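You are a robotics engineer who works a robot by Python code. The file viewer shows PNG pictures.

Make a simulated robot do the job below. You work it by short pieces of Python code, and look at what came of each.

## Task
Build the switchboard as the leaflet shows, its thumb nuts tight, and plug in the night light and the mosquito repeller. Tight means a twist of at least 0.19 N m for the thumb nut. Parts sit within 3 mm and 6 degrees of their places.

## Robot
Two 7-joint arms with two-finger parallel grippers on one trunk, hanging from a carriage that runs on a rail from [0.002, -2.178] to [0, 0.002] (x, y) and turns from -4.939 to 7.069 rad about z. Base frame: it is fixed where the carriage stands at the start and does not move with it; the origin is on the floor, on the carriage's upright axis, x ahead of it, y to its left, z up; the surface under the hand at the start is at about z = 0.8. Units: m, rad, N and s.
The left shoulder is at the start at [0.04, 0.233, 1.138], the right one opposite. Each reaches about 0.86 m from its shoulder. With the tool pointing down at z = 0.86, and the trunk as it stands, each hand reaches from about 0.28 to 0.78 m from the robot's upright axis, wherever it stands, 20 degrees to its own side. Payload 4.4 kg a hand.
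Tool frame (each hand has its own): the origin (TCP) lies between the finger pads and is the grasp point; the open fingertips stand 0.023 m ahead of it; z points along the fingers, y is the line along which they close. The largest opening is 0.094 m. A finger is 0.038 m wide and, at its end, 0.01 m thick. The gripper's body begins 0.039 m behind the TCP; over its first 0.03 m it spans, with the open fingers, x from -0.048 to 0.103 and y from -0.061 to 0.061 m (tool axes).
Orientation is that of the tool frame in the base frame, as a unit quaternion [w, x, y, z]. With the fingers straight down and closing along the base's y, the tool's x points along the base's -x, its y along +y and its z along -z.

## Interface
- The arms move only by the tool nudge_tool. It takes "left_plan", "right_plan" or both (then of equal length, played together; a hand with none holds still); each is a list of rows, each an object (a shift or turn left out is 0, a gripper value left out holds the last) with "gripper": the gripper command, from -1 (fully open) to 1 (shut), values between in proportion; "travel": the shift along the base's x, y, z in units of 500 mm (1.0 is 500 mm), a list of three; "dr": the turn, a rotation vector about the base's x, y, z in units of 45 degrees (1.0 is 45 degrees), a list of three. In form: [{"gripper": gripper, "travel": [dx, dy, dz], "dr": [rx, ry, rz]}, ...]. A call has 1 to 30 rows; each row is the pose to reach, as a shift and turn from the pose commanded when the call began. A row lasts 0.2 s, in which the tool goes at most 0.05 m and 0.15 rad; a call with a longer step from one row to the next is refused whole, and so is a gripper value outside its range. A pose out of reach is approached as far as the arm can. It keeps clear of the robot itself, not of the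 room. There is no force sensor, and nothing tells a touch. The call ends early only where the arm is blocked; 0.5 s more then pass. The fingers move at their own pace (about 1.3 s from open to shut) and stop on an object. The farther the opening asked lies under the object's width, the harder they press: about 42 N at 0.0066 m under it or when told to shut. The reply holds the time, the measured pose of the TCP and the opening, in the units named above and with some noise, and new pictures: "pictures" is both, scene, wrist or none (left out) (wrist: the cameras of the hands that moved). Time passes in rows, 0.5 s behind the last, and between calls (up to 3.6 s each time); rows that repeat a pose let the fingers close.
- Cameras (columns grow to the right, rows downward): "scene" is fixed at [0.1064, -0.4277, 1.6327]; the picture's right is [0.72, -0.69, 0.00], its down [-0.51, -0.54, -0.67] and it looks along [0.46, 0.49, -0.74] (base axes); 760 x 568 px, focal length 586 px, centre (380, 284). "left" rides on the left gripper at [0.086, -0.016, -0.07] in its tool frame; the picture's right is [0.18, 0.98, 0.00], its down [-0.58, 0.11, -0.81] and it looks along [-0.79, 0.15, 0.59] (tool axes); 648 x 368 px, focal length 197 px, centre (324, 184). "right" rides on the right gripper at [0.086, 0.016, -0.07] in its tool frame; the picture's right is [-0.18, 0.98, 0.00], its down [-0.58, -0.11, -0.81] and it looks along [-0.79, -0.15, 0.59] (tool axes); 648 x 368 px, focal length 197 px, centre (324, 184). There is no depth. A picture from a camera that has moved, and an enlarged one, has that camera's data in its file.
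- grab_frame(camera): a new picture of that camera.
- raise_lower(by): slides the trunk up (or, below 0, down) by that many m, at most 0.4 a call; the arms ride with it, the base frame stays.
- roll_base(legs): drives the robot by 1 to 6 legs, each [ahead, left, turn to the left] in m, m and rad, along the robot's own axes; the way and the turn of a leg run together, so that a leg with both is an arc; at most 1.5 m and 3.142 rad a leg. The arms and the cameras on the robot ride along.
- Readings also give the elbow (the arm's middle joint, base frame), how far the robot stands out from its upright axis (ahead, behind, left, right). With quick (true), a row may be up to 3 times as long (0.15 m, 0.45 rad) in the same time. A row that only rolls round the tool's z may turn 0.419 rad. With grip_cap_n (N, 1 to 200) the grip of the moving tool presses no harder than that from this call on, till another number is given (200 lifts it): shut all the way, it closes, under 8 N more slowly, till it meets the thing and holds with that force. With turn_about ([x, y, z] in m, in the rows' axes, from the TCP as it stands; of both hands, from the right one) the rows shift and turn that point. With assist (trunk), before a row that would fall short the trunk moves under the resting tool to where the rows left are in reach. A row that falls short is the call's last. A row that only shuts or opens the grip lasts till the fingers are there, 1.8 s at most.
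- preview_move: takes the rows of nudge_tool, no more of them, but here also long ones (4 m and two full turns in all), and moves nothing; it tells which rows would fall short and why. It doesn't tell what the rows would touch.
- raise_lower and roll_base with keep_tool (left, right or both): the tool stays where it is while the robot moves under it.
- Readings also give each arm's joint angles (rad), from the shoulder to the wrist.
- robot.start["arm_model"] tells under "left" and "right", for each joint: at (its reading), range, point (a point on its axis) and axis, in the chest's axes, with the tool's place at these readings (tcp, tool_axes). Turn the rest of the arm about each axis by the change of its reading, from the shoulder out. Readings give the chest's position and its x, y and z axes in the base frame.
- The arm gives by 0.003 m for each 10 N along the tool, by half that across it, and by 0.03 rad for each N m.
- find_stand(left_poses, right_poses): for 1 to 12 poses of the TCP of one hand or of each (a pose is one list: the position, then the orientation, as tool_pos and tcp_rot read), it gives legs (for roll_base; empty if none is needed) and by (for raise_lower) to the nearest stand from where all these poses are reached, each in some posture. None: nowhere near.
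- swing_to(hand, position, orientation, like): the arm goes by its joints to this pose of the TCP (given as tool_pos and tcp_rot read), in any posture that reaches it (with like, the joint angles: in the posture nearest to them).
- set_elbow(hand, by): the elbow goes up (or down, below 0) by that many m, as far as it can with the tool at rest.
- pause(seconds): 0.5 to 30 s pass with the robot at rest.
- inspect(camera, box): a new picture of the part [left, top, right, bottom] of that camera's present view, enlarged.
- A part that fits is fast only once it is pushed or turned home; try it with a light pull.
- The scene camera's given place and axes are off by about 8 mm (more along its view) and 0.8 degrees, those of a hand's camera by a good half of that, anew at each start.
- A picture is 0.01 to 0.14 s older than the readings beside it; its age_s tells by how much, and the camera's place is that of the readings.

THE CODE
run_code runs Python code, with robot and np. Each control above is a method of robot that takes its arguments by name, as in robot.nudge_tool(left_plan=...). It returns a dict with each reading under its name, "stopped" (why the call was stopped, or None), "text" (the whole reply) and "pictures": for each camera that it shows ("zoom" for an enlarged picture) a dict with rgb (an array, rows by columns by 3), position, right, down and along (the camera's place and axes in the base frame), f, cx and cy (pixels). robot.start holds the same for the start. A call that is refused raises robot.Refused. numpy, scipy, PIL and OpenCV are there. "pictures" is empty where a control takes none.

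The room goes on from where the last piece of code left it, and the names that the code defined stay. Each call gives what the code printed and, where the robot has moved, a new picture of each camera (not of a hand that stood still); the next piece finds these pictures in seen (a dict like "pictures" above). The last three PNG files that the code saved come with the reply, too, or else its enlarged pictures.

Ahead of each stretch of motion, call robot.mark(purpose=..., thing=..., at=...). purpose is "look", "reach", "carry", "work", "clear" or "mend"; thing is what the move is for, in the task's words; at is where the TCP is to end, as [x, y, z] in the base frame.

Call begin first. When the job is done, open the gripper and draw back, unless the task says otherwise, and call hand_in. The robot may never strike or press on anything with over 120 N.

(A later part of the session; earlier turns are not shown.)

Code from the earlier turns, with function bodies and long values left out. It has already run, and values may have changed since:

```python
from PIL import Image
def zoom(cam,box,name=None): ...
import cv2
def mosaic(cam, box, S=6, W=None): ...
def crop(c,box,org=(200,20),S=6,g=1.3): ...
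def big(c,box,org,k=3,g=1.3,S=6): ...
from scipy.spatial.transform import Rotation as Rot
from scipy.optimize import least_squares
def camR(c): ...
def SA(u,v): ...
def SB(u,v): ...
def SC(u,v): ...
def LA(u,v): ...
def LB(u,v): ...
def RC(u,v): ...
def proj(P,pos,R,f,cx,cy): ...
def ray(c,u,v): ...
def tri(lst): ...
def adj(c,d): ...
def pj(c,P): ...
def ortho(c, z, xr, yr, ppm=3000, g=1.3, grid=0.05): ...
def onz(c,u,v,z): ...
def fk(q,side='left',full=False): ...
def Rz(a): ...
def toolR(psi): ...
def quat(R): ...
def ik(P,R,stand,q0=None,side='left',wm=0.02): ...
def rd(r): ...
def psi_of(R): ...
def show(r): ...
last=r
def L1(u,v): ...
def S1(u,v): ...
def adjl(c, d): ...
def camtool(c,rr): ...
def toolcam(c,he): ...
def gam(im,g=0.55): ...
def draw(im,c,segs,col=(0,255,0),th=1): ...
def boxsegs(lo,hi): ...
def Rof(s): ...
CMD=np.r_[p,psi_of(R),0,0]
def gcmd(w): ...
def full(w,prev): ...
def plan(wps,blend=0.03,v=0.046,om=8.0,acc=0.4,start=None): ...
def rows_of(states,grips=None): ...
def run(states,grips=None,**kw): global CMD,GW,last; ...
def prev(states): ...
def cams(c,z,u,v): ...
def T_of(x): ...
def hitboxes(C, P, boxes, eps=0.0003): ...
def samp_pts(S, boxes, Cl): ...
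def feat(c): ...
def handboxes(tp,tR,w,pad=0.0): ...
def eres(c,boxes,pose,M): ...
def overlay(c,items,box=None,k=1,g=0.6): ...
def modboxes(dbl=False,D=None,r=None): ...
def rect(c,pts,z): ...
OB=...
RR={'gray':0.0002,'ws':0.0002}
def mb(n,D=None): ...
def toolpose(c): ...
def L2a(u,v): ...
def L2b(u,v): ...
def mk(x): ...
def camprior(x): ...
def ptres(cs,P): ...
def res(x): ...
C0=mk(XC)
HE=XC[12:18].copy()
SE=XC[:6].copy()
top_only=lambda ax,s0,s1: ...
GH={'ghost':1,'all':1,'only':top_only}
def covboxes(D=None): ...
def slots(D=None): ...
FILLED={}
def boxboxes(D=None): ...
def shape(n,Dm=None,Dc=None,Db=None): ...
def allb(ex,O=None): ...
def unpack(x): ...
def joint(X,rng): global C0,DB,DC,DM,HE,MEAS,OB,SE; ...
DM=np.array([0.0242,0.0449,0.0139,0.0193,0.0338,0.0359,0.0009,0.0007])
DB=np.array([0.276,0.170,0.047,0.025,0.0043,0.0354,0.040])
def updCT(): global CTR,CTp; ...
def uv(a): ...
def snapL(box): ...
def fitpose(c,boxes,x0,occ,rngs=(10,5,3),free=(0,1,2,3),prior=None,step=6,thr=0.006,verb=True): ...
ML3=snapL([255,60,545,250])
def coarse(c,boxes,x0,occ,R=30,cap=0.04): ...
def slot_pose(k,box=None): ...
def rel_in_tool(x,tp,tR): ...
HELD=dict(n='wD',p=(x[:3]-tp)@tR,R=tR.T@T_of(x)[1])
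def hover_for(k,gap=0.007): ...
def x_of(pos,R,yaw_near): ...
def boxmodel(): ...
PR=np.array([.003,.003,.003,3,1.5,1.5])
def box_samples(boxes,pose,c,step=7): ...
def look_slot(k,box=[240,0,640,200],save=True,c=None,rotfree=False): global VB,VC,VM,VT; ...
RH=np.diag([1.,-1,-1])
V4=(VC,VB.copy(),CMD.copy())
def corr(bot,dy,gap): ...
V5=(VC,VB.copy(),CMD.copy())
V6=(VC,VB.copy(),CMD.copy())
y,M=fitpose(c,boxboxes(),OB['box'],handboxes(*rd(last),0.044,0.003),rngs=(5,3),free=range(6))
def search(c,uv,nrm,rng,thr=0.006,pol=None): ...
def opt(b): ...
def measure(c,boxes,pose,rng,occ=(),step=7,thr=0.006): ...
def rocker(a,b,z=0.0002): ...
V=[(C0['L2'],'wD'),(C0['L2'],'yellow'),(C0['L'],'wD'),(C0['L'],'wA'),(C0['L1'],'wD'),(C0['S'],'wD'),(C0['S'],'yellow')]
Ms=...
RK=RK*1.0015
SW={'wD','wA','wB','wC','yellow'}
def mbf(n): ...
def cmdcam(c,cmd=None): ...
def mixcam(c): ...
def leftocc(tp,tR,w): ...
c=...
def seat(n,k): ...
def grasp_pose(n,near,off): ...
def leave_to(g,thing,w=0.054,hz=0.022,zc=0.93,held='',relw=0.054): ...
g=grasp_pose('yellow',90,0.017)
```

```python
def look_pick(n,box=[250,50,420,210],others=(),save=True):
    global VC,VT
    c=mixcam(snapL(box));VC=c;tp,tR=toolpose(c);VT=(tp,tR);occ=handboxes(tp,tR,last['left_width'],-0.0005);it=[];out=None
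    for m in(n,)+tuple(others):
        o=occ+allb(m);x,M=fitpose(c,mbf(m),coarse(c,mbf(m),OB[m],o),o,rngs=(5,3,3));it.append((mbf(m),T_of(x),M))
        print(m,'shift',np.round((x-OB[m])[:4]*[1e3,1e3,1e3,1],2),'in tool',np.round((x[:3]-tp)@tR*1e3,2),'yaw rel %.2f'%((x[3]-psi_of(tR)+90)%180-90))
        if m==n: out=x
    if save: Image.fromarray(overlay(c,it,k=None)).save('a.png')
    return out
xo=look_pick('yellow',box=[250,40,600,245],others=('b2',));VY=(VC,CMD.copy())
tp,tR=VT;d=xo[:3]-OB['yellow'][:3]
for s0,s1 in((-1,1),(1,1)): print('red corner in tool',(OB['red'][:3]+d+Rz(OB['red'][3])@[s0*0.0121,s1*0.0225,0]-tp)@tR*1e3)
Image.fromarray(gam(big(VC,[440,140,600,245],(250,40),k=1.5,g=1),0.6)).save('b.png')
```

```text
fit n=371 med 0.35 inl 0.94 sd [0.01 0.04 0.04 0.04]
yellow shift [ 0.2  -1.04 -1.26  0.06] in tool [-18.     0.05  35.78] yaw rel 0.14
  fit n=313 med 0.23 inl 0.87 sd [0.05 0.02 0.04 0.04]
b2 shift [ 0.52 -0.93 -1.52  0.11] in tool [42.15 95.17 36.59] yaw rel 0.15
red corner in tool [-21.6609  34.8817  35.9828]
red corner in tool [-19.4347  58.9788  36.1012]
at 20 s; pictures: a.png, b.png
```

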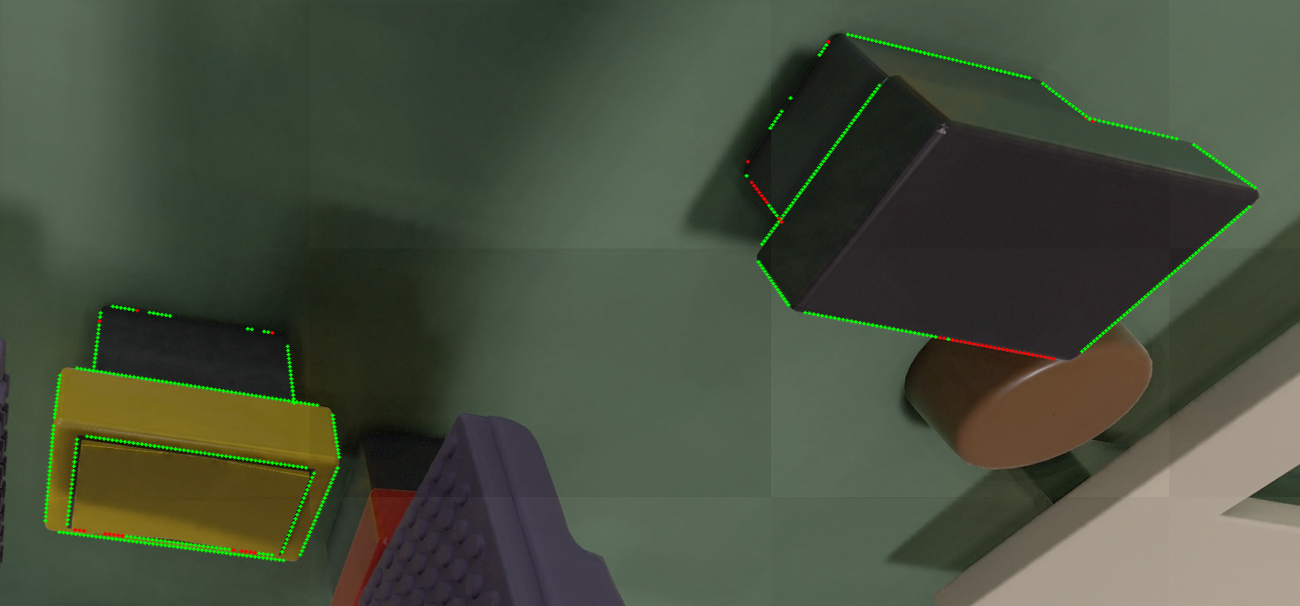

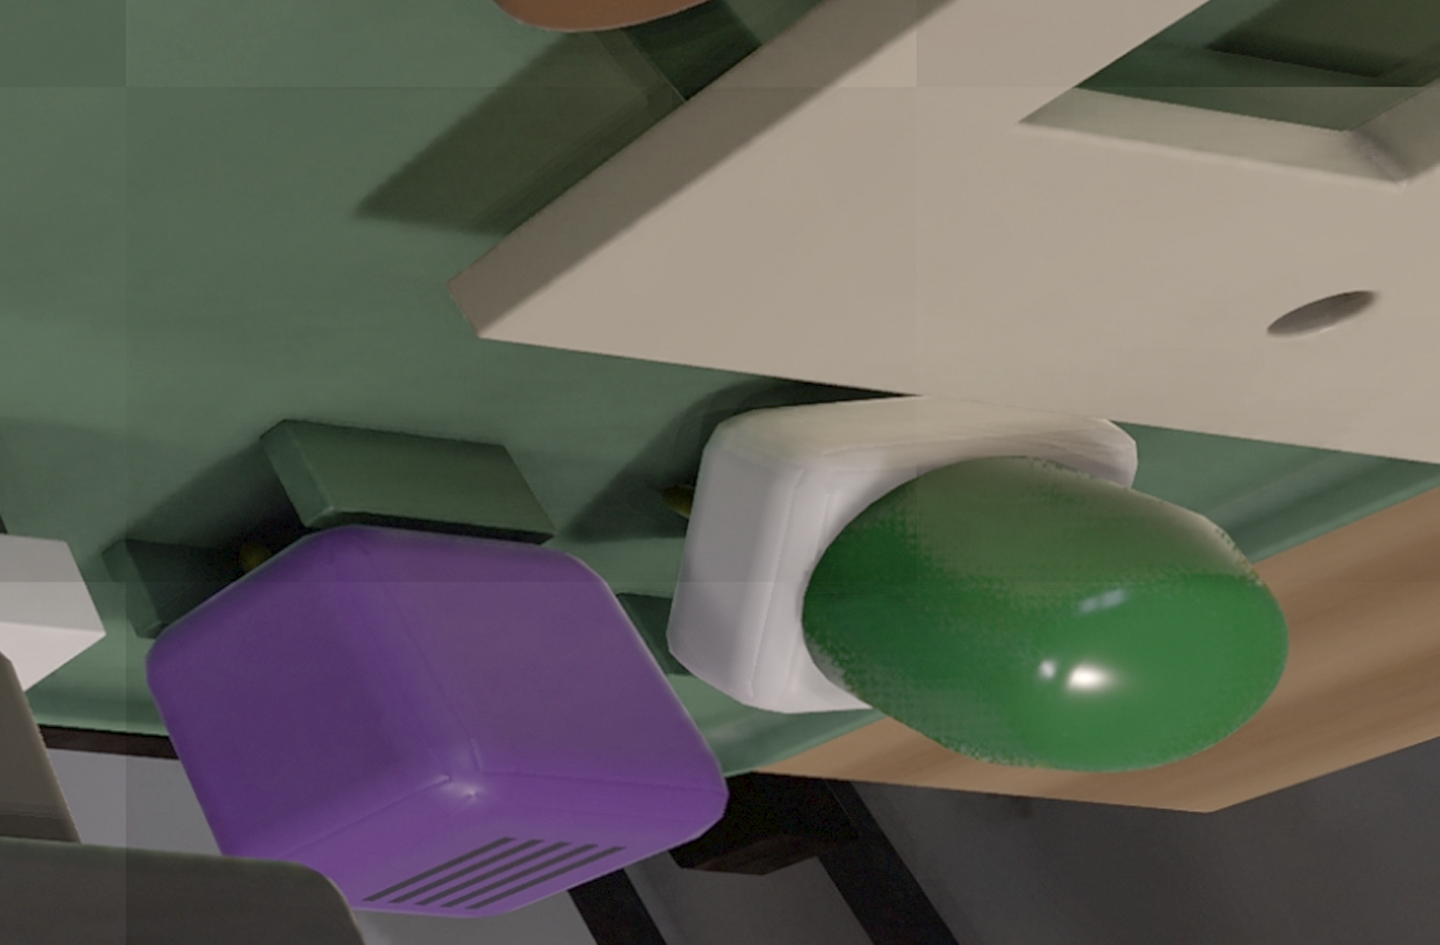

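```python
YC=-0.0004
def grip(n,xo,off,thing,depth=0.0133,dyaw=True):
    global HELD
    tp,tR=VT;dy=(xo[3]-psi_of(tR)+90)%180-90;psi=psi_of(tR)+dy
    g=xo[:3]-toolR(psi)@np.array([-off,YC,depth]);g=np.r_[g,CMD[3]+dy]
    robot.mark(purpose='reach',thing=thing,at=[float(a) for a in g[:3]])
    st=plan([[g[0],g[1],CMD[2]-0.007,g[3]],g],blend=0.004,v=0.012,acc=0.7)
    r=run(st+[st[-1]],{len(st):0.0});HELD=dict(n=n,p=np.array([-off,YC,depth]),R=RH);return r
def carry(k,thing,zc=0.955,gap=0.0045):
    h=hover_for(k,gap)
    robot.mark(purpose='carry',thing=thing,at=[float(h[0]),float(h[1]),float(h[2]-0.022-gap)])
    st=plan([[CMD[0],CMD[1],zc,CMD[3]],[h[0],h[1],zc,h[3]],h],blend=[0.045,0.022]);return run(st)
def look_slot(k,box=[240,0,640,200],save=True,c=None,rotfree=False):
    global VC,VB,VM,VT
    if c is None:c=mixcam(snapL(box))
    VC=c;tp,tR=toolpose(c);VT=(tp,tR);w=last['left_width'];occ=handboxes(tp,tR,w,-0.0005);n=HELD['n']
    x0=x_of(tp+tR@HELD['p'],tR@HELD['R'],OB['box'][3]);o=occ+leftocc(tp,tR,w)
    x,M=fitpose(c,mbf(n),coarse(c,mbf(n),x0,occ,R=20),o,rngs=(5,3,3),free=range(6) if rotfree else range(3),prior=PR)
    if n not in SW and n not in RR:  # rim bias of the outline-only fit
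        d=x[:3]-c['position'];x2=x.copy();x2[:3]-=0.0004*d/np.linalg.norm(d)
    else: x2=x
    occ2=occ+[(*T_of(x),b[0],b[1]) for b in mb(n)];B=boxmodel()
    y,Mb=fitpose(c,B,coarse(c,B,OB['box'],occ2),occ2,rngs=(6,3,3),free=range(6),prior=PR)
    VB,VM=y,x2
    pb,Rb=T_of(y);pm,Rm=T_of(x2);u,v,w=slots()[k]
    bot=(pm+Rm@[0,0,-DM[5]]-pb)@Rb-[u,v,0];top=(pm-pb)@Rb-[u,v,0];dy=(x[3]-y[3]+90)%180-90
    print('box',y,'moved',np.round((y-OB['box'])[:4]*[1e3,1e3,1e3,1],2))
    print('held in tool',np.round((pm-tp)@tR*1e3,2),'was',np.round(HELD['p']*1e3,2))
    print('bottom off mm',np.round(bot*1e3,2),'top off',np.round(top*1e3,2),'yaw off %.2f'%dy)
    if save: Image.fromarray(overlay(c,[(mbf(n),T_of(x),M),(B,T_of(y),Mb)],k=None)).save('a.png')
    return bot,top,dy
r=grip('yellow',xo,0.0173,'yellow switch')
assert 0.042<r['left_width']<0.0455
r=carry((1,1),'yellow switch')
bot,top,dy=look_slot((1,1))
```

```text
rows 5 t 22.3 stop None pos [ 0.5403 -0.2467  0.8566] err mm [-0.  -1.9  0.2] rot mrad [ 0.  -5.7 -3.4] w 0.0437 q [1.278, 0.866, -1.504, 1.792, 1.346, -1.459, 0.176] cz 1.1368
rows 19 t 26.6 stop None pos [0.6817 0.3245 0.9069] err mm [0.  1.9 1.3] rot mrad [ 0.   0.  -0.8] w 0.0437 q [1.319, 1.967, -1.646, 1.55, 1.681, -1.265, 0.621] cz 1.1361
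  fit n=381 med 0.42 inl 0.74 sd [0.05 0.02 0.05]
  fit n=1072 med 0.34 inl 0.79 sd [0.01 0.01 0.02 0.01 0.02 0.01]
box [  0.6281   0.3489   0.8518 193.8938   0.0659   0.061 ] moved [-0.1  -1.03 -0.1  -0.29]
held in tool [-17.37  -0.4   12.44] was [-17.3  -0.4  13.3]
bottom off mm [-0.66 -1.23  5.58] top off [-0.6  -1.32 41.48] yaw off 0.24
at 27 s; pictures: scene, left, a.png
```

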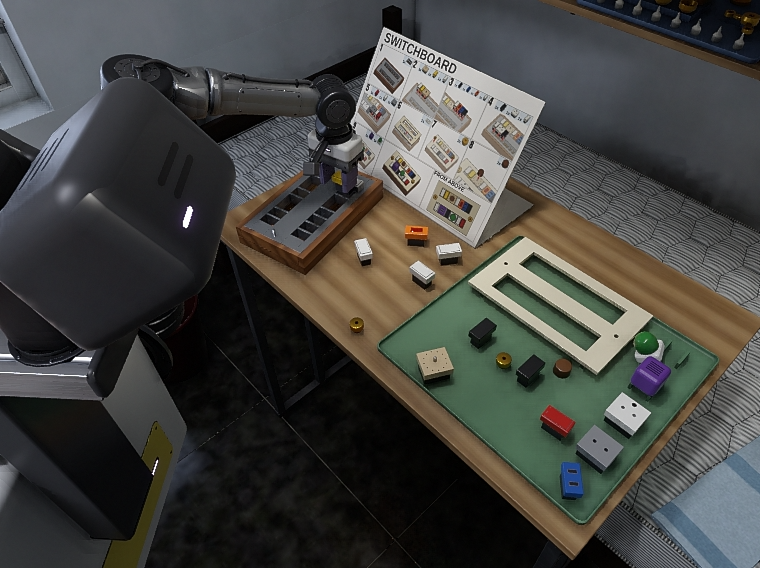

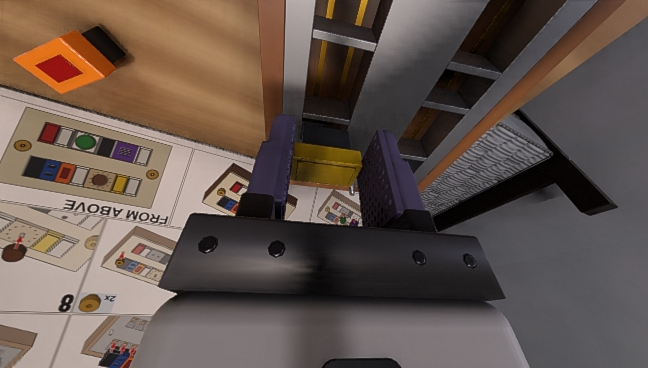

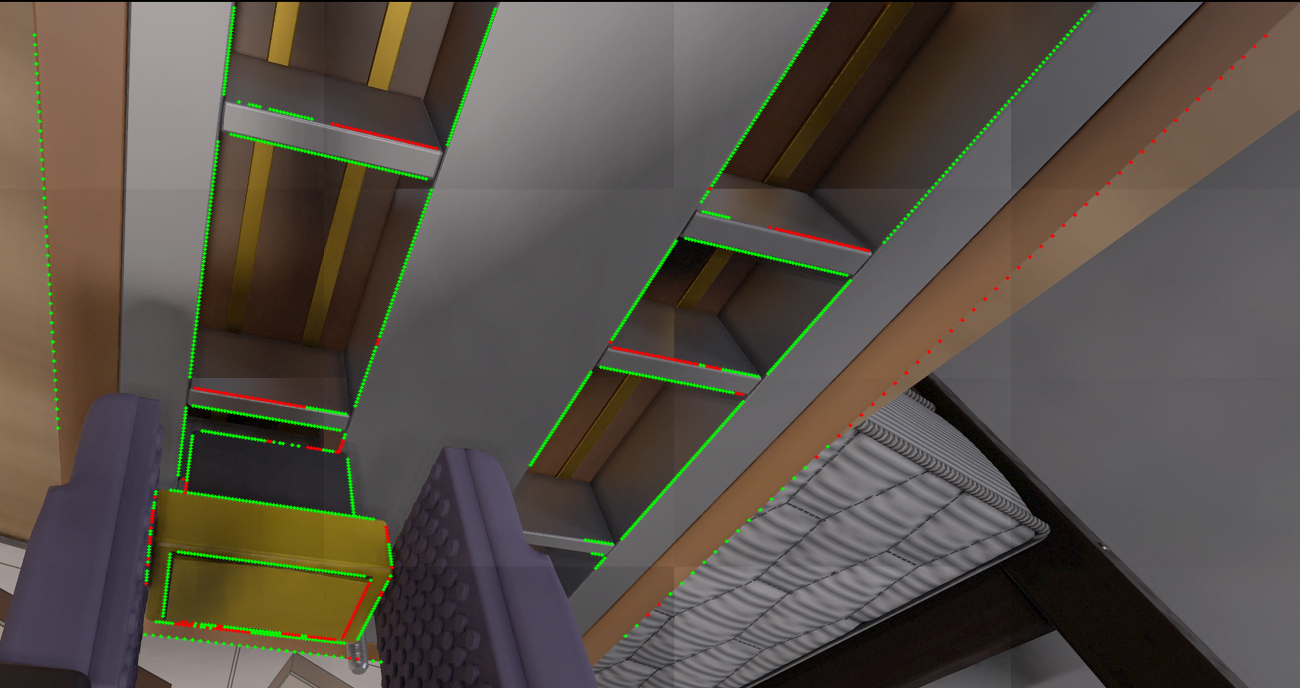

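```python
def align_push(k,bot,dy,thing,over=0.003,ub=0.00015):
    for it in range(3):
        e=bot-[ub,0,0]
        if max(abs(e[0]),abs(e[1]))<0.00055 and abs(dy)<0.7: break
        h=corr(e,dy if abs(dy)>0.3 else 0,min(bot[2],0.002))
        run(plan([h],v=0.005,acc=0.7));bot,top,dy=look_slot(k,save=False)
    else: print('not aligned');return False
    h=corr(e,0,bot[2]-0.0008);z=CMD[2]-bot[2]-0.022-over
    robot.mark(purpose='work',thing=thing,at=[float(h[0]),float(h[1]),float(z+over)])
    st=[full(h,CMD)]+plan([[h[0],h[1],z]],v=0.007,acc=0.6,start=full(h,CMD))
    run(st);bot,top,dy=look_slot(k,save=False)
    Image.fromarray(cv2.resize(gam(VC['rgb'][300:1200,100:1000],0.55),None,fx=1.2,fy=1.2,interpolation=cv2.INTER_CUBIC)).save('a.png')
    return top
top=align_push((1,1),bot,dy,'yellow switch')
```

```text
rows 3 t 27.4 stop None pos [0.6807 0.3236 0.9023] err mm [-0.5  2.4  0.2] rot mrad [-2.  -0.2 -0.8] w 0.0437 q [1.318, 1.963, -1.655, 1.552, 1.681, -1.255, 0.625] cz 1.1361
  fit n=384 med 0.59 inl 0.71 sd [0.05 0.02 0.05]
  fit n=1068 med 0.49 inl 0.77 sd [0.01 0.01 0.02 0.01 0.02 0.01]
box [  0.6274   0.349    0.852  194.0128  -0.0815   0.1978] moved [-0.74 -0.87  0.05 -0.17]
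held in tool [-17.25  -0.4   12.34] was [-17.3  -0.4  13.3]
bottom off mm [-0.17  0.53  2.04] top off [-0.04  0.46 37.94] yaw off 0.10
rows 7 t 29.1 stop None pos [0.6812 0.3226 0.8793] err mm [0.4 1.  4.3] rot mrad [-1.5 -4.2 -2.7] w 0.0437 q [1.309, 1.943, -1.717, 1.539, 1.686, -1.182, 0.625] cz 1.1361
  fit n=307 med 0.51 inl 0.70 sd [0.04 0.02 0.04]
  fit n=916 med 0.32 inl 0.92 sd [0.01 0.01 0.01 0.01 0.01 0.01]
box [  0.6278   0.3493   0.8484 193.8335  -0.0134   0.0895] moved [-0.41 -0.61 -3.58 -0.35]
held in tool [-16.98  -0.4   12.09] was [-17.3  -0.4  13.3]
bottom off mm [  0.44  -0.01 -21.16] top off [ 0.64 -0.1  14.74] yaw off 0.23
at 29 s; pictures: scene, left, a.png
```

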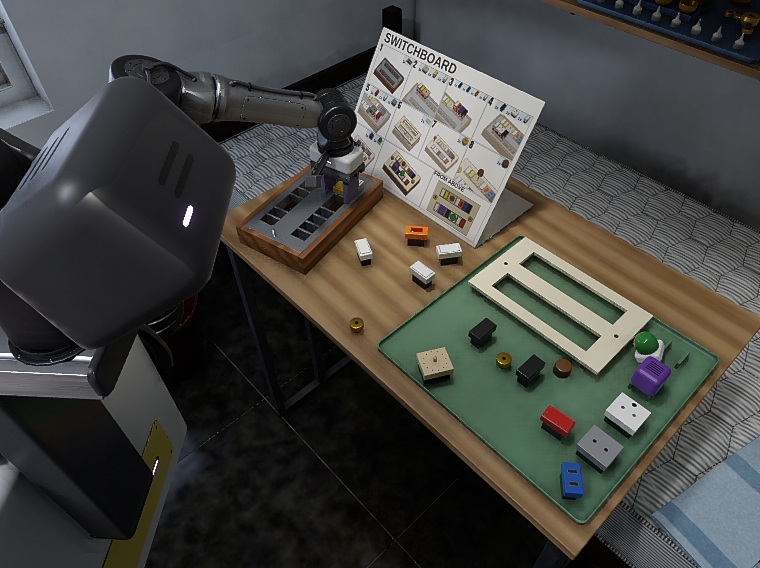

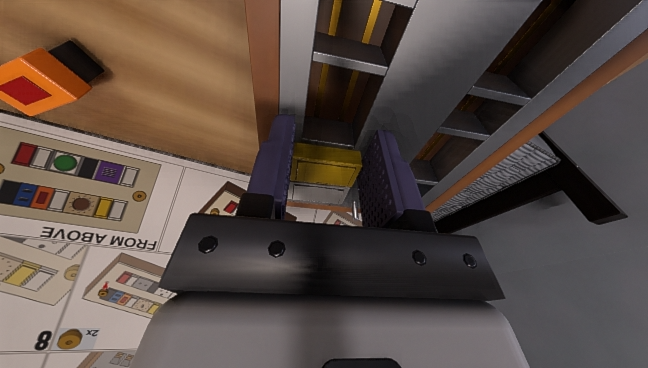

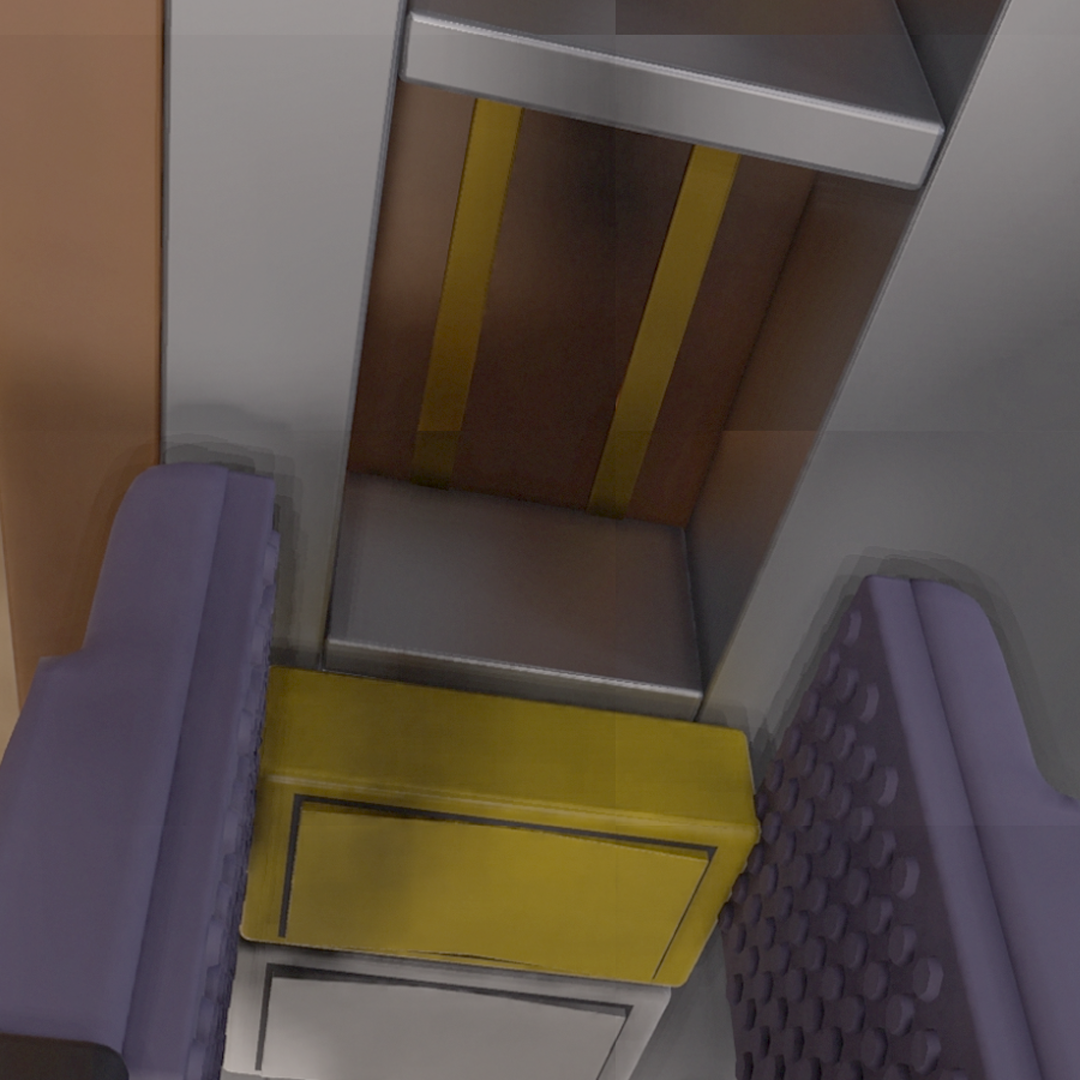

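```python
r=run(plan([[CMD[0],CMD[1],CMD[2]+0.0058]],v=0.006,acc=1))
bot,top,dy=look_slot((1,1),save=False)
```

```text
rows 2 t 30.0 stop None pos [0.6813 0.3221 0.8791] err mm [ 0.5  0.5 -1.7] rot mrad [-1.7 -2.2 -3. ] w 0.0437 q [1.307, 1.943, -1.712, 1.538, 1.686, -1.185, 0.623] cz 1.1359
  fit n=300 med 0.52 inl 0.72 sd [0.04 0.02 0.04]
  fit n=979 med 0.68 inl 0.64 sd [0.01 0.01 0.02 0.01 0.01 0.02]
box [  0.6275   0.3493   0.8545 194.076   -0.3084   0.333 ] moved [-0.69 -0.64  2.57 -0.1 ]
held in tool [-16.97  -0.4   12.08] was [-17.3  -0.4  13.3]
bottom off mm [  0.3    0.19 -21.35] top off [ 0.63  0.26 14.55] yaw off -0.04
at 30 s; pictures: scene, 368_zoom.png, 369_zoom.png, 370_zoom.png
```

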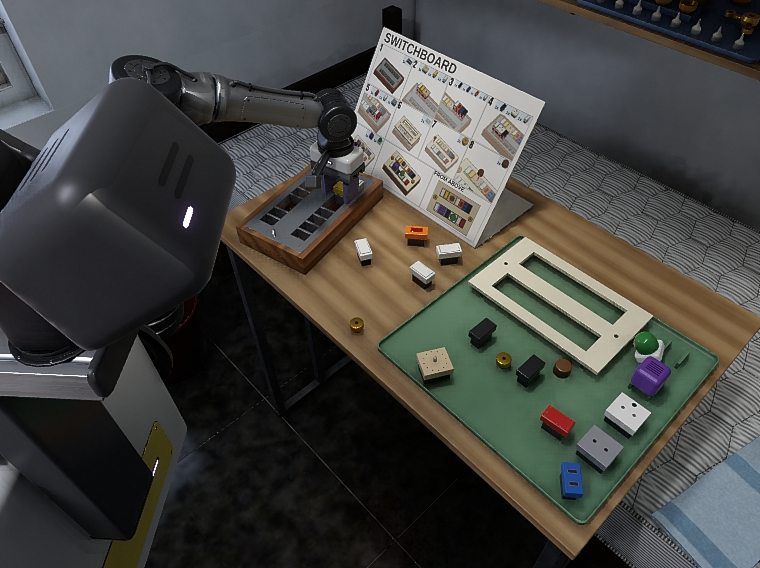

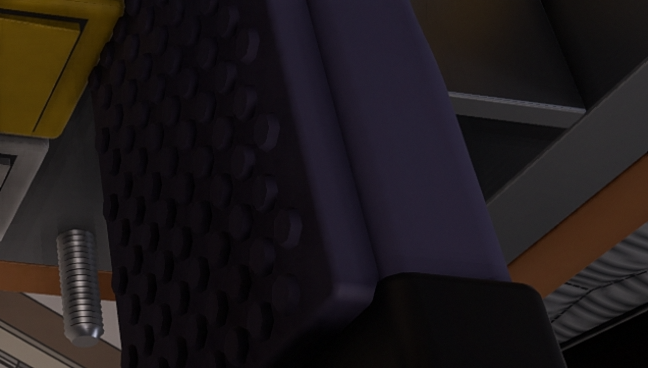

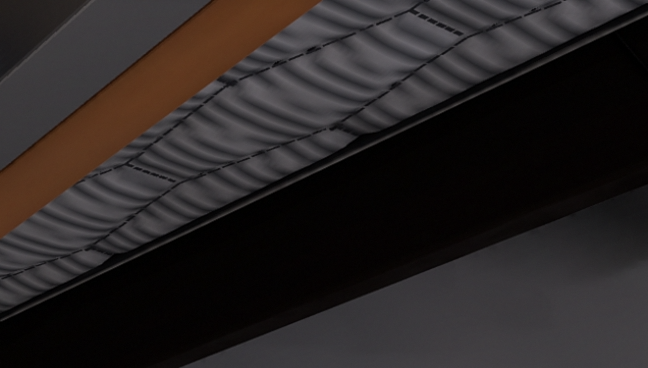

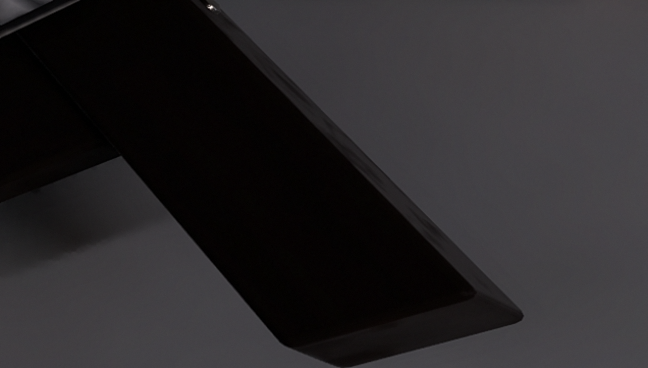

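```python
GH['pol']=1
VS=[(V4[0],V4[1],{}),(V5[0],V5[1],{}),(V6[0],V6[1],{}),(VC,VB,dict(FILLED))]
Fsave=dict(FILLED)
def bb(D,fl):
    global FILLED
    FILLED=fl;B=boxboxes(D);FILLED=Fsave;return B
D=DB.copy();xs=np.array([np.r_[v[1][:4],0,0.08] for v in VS])
for rng in(6,4,3):
    Ms=[]
    for (c,_,fl),x in zip(VS,xs):
        tp,tR=toolpose(c);Ms.append(measure(c,bb(D,fl),T_of(x),rng,handboxes(tp,tR,0.0437)+[(tp,tR,[-0.035,-0.024,0.01],[0.007,0.024,0.05])]))
    def f(p):
        Dd=D.copy();Dd[[1,4,5]]+=p[:3]*1e-3;X_=xs+p[3:].reshape(-1,6)*[1e-3,1e-3,1e-3,1,1,1]
        return np.concatenate([eres(v[0],bb(Dd,v[2]),T_of(x),M) for v,x,M in zip(VS,X_,Ms)])
    s=least_squares(f,np.zeros(3+6*len(VS)),loss='cauchy',f_scale=0.2*rng);D[[1,4,5]]+=s.x[:3]*1e-3;xs=xs+s.x[3:].reshape(-1,6)*[1e-3,1e-3,1e-3,1,1,1]
    print(D*1e3,np.median(abs(s.fun)),np.mean(abs(s.fun)<1))
print(xs,[v[1] for v in VS])
Image.fromarray(overlay(VS[1][0],[(bb(D,{}),T_of(xs[1]),Ms[1])],k=None)).save('a.png')
```

```text
[276.     170.0701  47.      25.       4.0855  35.4943  40.    ] 0.3590493078958879 0.824696802646086
[276.     170.0703  47.      25.       4.0704  35.489   40.    ] 0.30199872681319684 0.8360699865410498
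[276.     170.0896  47.      25.       4.0629  35.4893  40.    ] 0.266622399575454 0.8316698138656595
[[  0.6295   0.3514   0.8513 194.1796  -0.023    0.0453]
 [  0.628    0.3524   0.8538 194.2164   0.033    0.1325]
 [  0.6283   0.3521   0.8521 194.2015   0.091    0.1884]
 [  0.6272   0.3493   0.8542 193.7878  -0.0849   0.1637]] [array([  0.6294,   0.3514,   0.8513, 194.1423,  -0.0411,  -0.0097]), array([  0.628 ,   0.3524,   0.8539, 194.2241,   0.0067,   0.1549]), array([  0.6282,   0.352 ,   0.8523, 194.2571,  -0.0064,   0.2233]), array([  0.6275,   0.3493,   0.8545, 194.076 ,  -0.3084,   0.333 ])]
at 30 s; pictures: a.png
```

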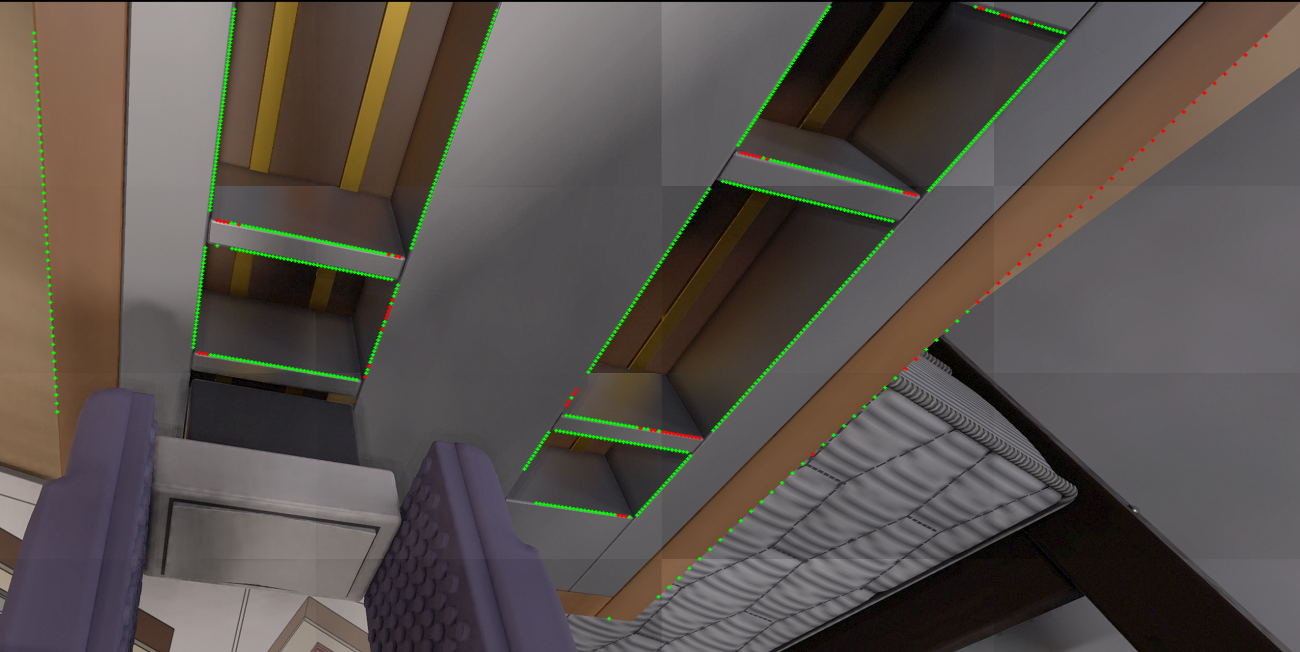

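```python
DB[4]=0.0041;DB[5]=0.0355
OB['box']=np.array([0.6277,0.3491,0.8519,193.92,0,0.1]);seat('yellow',(1,1))
SH=np.array([0.0002,-0.001,-0.001])
for n in OB:
    if n not in('box','wD','yellow'): OB[n][:3]+=SH
g=grasp_pose('reg',152,0.0);print(g)
r=leave_to(g,'fan regulator',held='yellow switch',hz=0.024)
xo=look_pick('reg')
```

```text
[  0.5307  -0.0893   0.8559 151.9843]
rows 1 t 30.7 stop None pos [0.6805 0.3219 0.8825] err mm [-0.3  0.3  1.7] rot mrad [-1.7 -2.2 -2.7] w 0.0536 q [1.307, 1.944, -1.707, 1.539, 1.686, -1.19, 0.625] cz 1.1362
rows 14 t 33.9 stop None pos [ 0.5287 -0.0891  0.8792] err mm [-2.   0.2 -0.7] rot mrad [ 3.9 -1.  -0. ] w 0.0536 q [1.285, 1.295, -1.546, 2.168, 1.363, -1.414, 1.211] cz 1.1374
  fit n=292 med 0.25 inl 0.83 sd [0.03 0.01 0.05 0.04]
reg shift [ 0.51 -0.76  0.96 -0.05] in tool [-0.81 -0.59 35.54] yaw rel -0.03
at 34 s; pictures: scene, left, a.png
```

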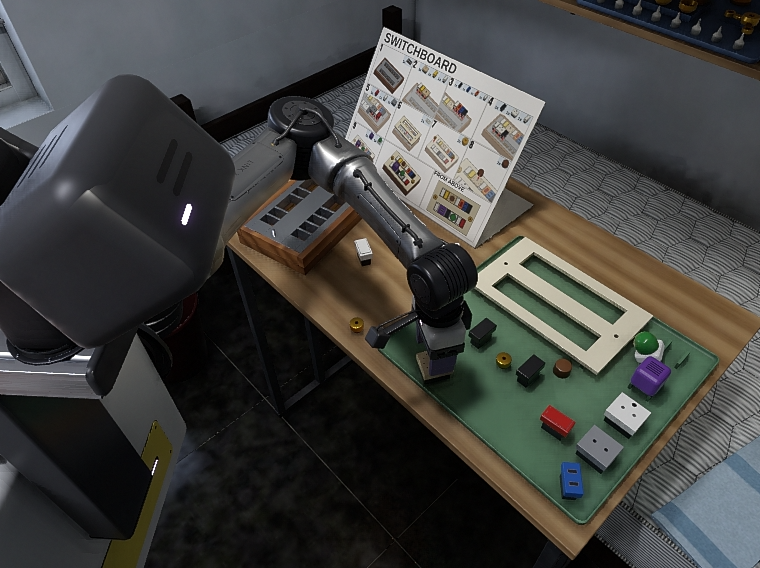

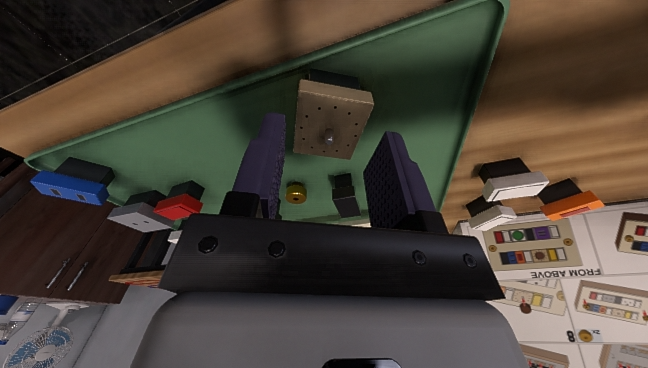

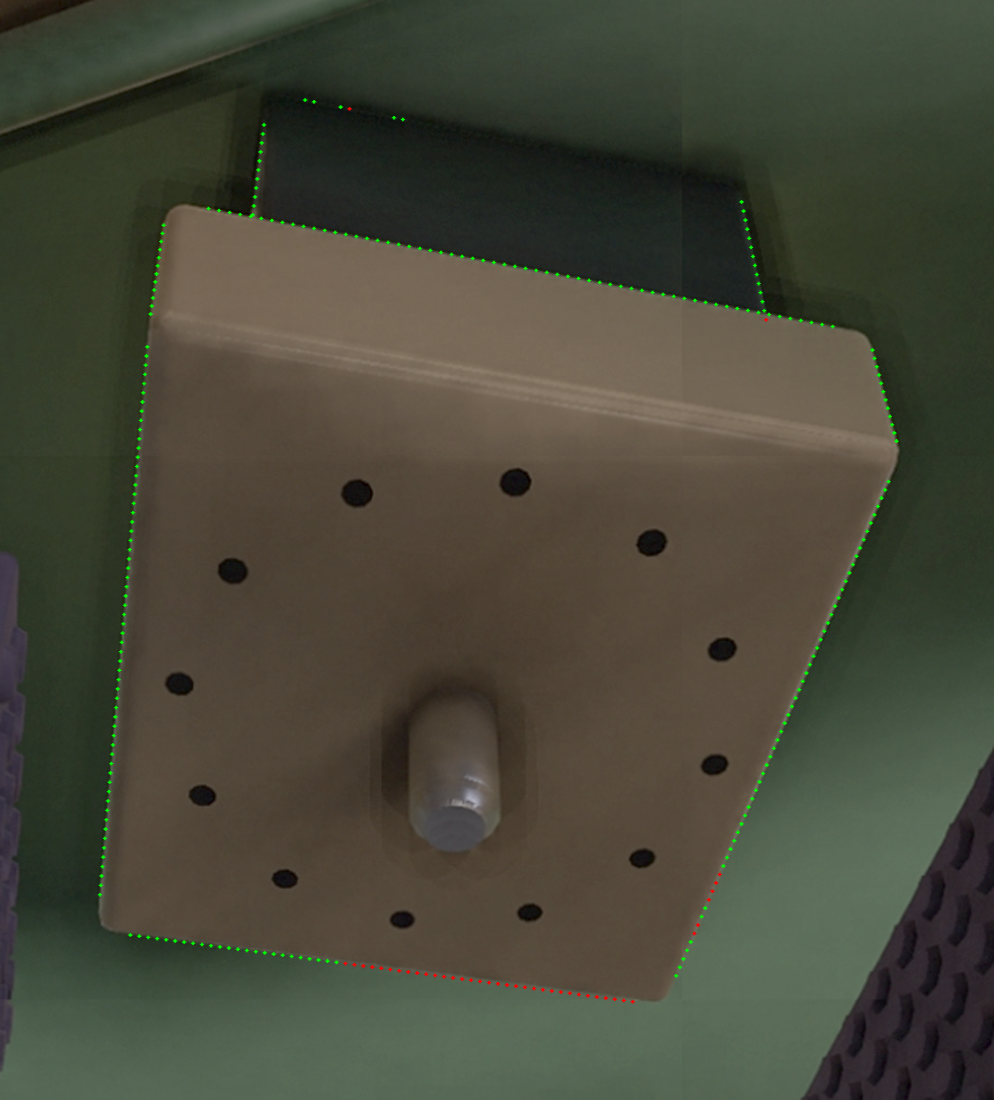

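```python
VREG=(VC,xo.copy())
def align_push(k,bot,dy,thing,over=0.0035,ub=0.00015):
    for it in range(3):
        e=bot-[ub,0,0]
        if max(abs(e[0]),abs(e[1]))<0.00055 and abs(dy)<0.7: break
        h=corr(e,dy if abs(dy)>0.35 else 0,min(bot[2],0.002))
        run(plan([h],v=0.005,acc=0.7));bot,top,dy=look_slot(k,save=False)
    else: print('not aligned');return False
    h=full(corr(e*[0.7,0.7,1],0,bot[2]-0.0008),CMD);z=CMD[2]-bot[2]-0.022-over
    robot.mark(purpose='work',thing=thing,at=[float(h[0]),float(h[1]),float(z+over)])
    st=[h]+plan([[h[0],h[1],z]],v=0.007,acc=0.6,start=h)
    st+=[st[-1],st[-1]]+plan([[h[0],h[1],z+over+0.0025]],v=0.006,acc=1,start=st[-1])
    run(st);bot,top,dy=look_slot(k,save=False)
    Image.fromarray(cv2.resize(gam(VC['rgb'][300:1200,100:1000],0.55),None,fx=1.0,fy=1.0,interpolation=cv2.INTER_CUBIC)).save('a.png')
    return top
r=grip('reg',xo,0.0,'fan regulator')
assert 0.042<r['left_width']<0.0455
r=carry((1,2),'fan regulator')
bot,top,dy=look_slot((1,2))
```

```text
rows 5 t 36.2 stop None pos [ 0.5315 -0.0892  0.8572] err mm [ 0.1  0.5 -0.5] rot mrad [ 3.9 -1.   0.6] w 0.0436 q [1.243, 1.281, -1.562, 2.142, 1.323, -1.37, 1.21] cz 1.1374
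rows 15 t 39.6 stop None pos [0.6631 0.3167 0.9058] err mm [1.6 0.  0.3] rot mrad [-0.2  2.  -0.4] w 0.0436 q [1.368, 2.009, -1.674, 1.635, 1.642, -1.281, 0.668] cz 1.1362
  fit n=282 med 0.46 inl 0.75 sd [0.03 0.03 0.05]
  fit n=1042 med 0.41 inl 0.88 sd [0.01 0.01 0.02 0.01 0.02 0.01]
box [  0.6269   0.349    0.8515 193.6603  -0.0437   0.046 ] moved [-0.82 -0.1  -0.36 -0.26]
held in tool [ 0.68 -0.42 13.54] was [-0.  -0.4 13.3]
bottom off mm [-0.27  0.    4.57] top off [-0.27  0.02 40.47] yaw off 0.26
at 40 s; pictures: scene, left, a.png
```

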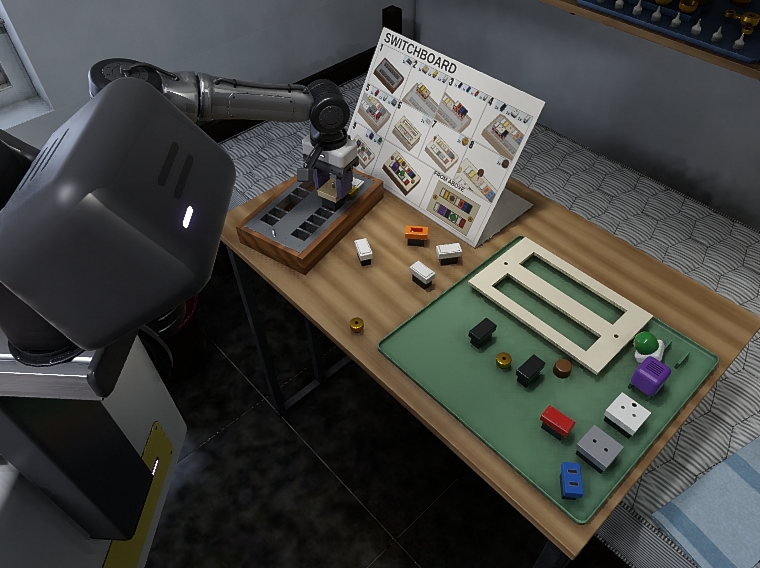

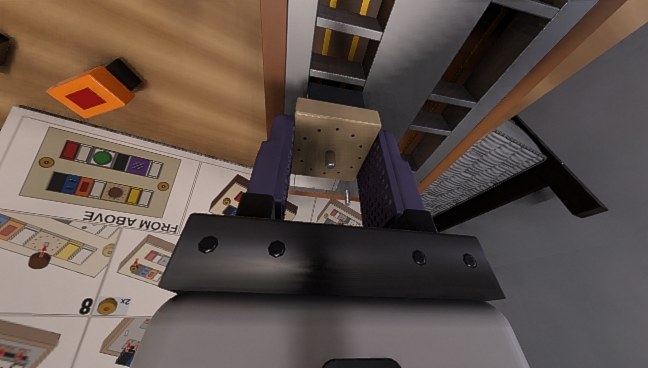

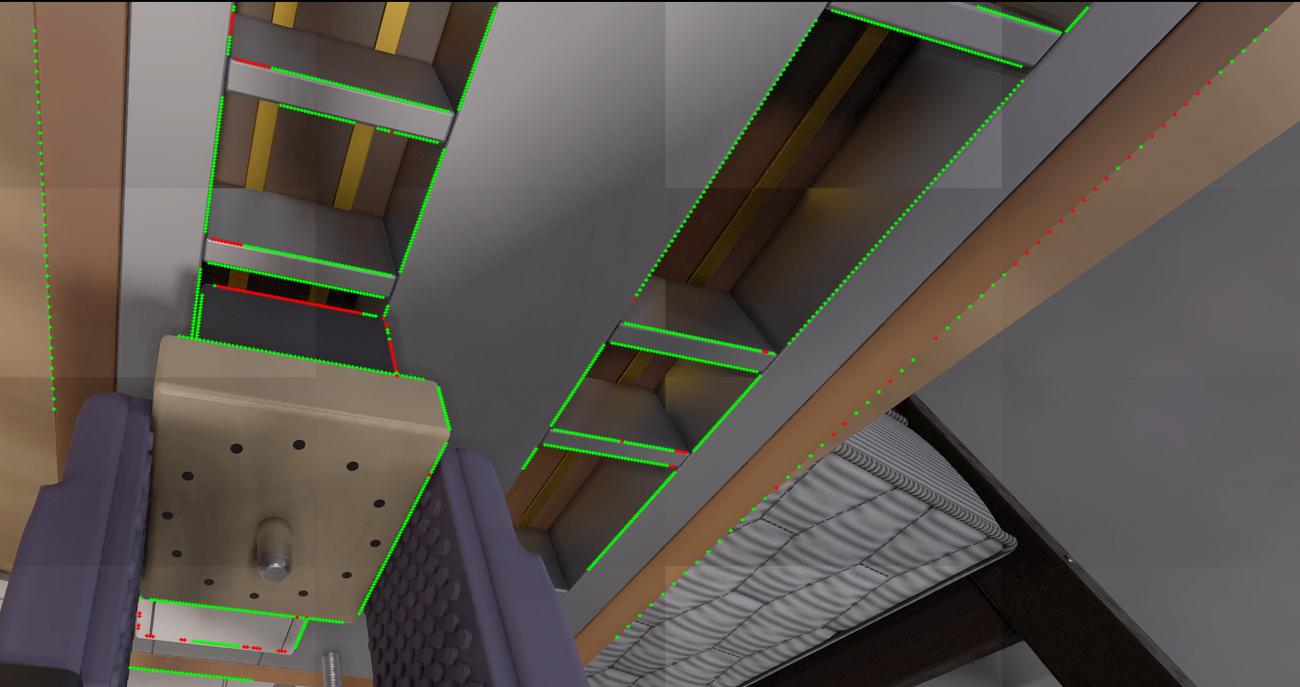

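```python
OB['box'][:4]=VB[:4]
top=align_push((1,2),bot,dy,'fan regulator')
```

```text
rows 12 t 42.1 stop None pos [0.6611 0.3177 0.8793] err mm [-0.1  1.1 -2.2] rot mrad [ 2.   0.2 -2.4] w 0.0436 q [1.356, 1.988, -1.74, 1.625, 1.641, -1.204, 0.67] cz 1.1359
  fit n=213 med 0.36 inl 0.92 sd [0.03 0.03 0.04]
  fit n=1115 med 0.39 inl 0.78 sd [0.01 0.01 0.01 0.01 0.01 0.01]
box [  0.627    0.3492   0.8537 193.6812  -0.0099   0.0821] moved [0.15 0.19 2.12 0.02]
held in tool [ 0.55 -0.36 13.53] was [-0.  -0.4 13.3]
bottom off mm [ -0.03  -0.07 -21.57] top off [ 0.06  0.05 14.33] yaw off 0.21
at 42 s; pictures: scene, left, a.png
```

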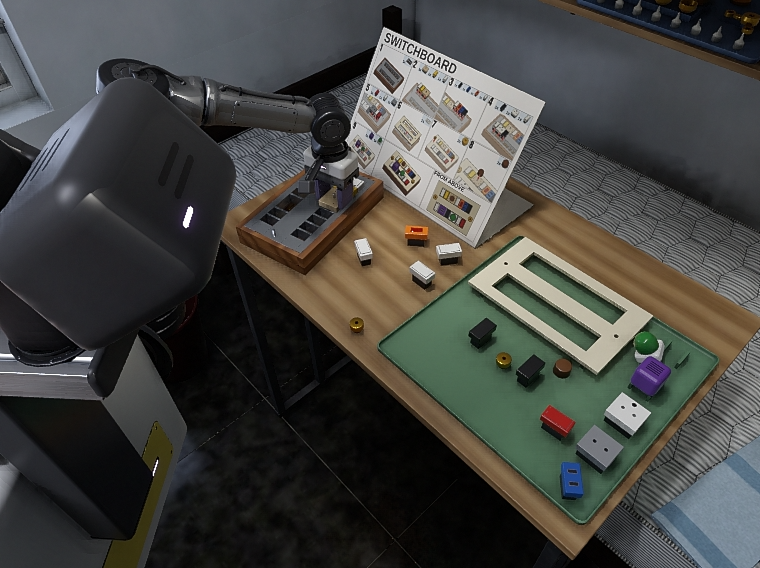

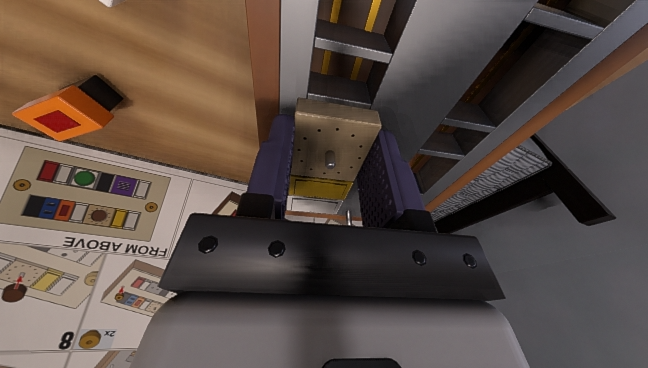

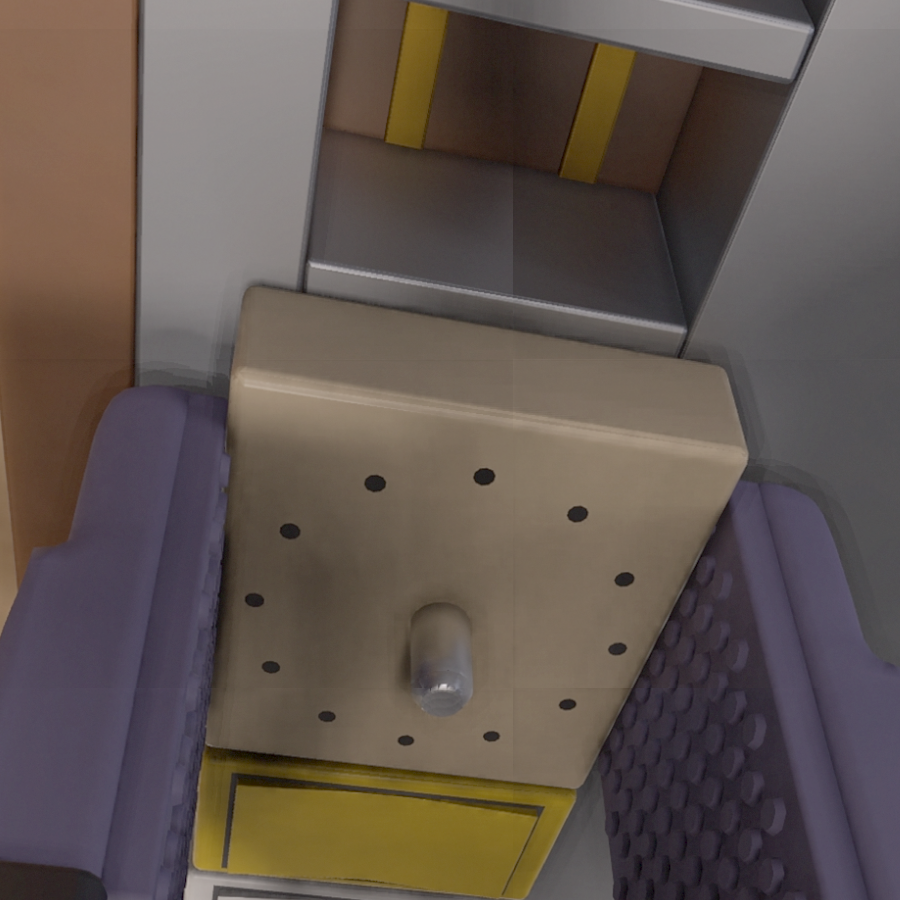

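```python
def done(k,n):
    OB['box'][[0,1,3]]=VB[[0,1,3]];FILLED[k]=n
    for kk,m in FILLED.items(): seat(m,kk)
def fetch(n,near,thing,prevthing,off=0.009,**kw):
    g=grasp_pose(n,near,off);r=leave_to(g,thing,held=prevthing,**kw);return look_pick(n)
done((1,2),'reg')
xo=fetch('wA',154,'white switch','fan regulator',zc=0.925)
```

```text
rows 1 t 42.9 stop None pos [0.6596 0.3159 0.8813] err mm [-1.6 -0.7 -0.2] rot mrad [ 2.   0.2 -2.4] w 0.0536 q [1.356, 1.993, -1.735, 1.628, 1.641, -1.208, 0.672] cz 1.1363
rows 9 t 45.1 stop None pos [0.6167 0.1934 0.8738] err mm [-0.1 -0.3 -0.2] rot mrad [0.9 3.9 0.3] w 0.0536 q [1.307, 1.92, -1.688, 1.955, 1.518, -1.201, 0.398] cz 1.1336
  fit n=402 med 0.23 inl 0.92 sd [0.03 0.01 0.04 0.04]
wA shift [ 0.27 -0.29  1.2   0.03] in tool [-9.45 -0.13 33.28] yaw rel 0.02
at 45 s; pictures: scene, left, a.png
```

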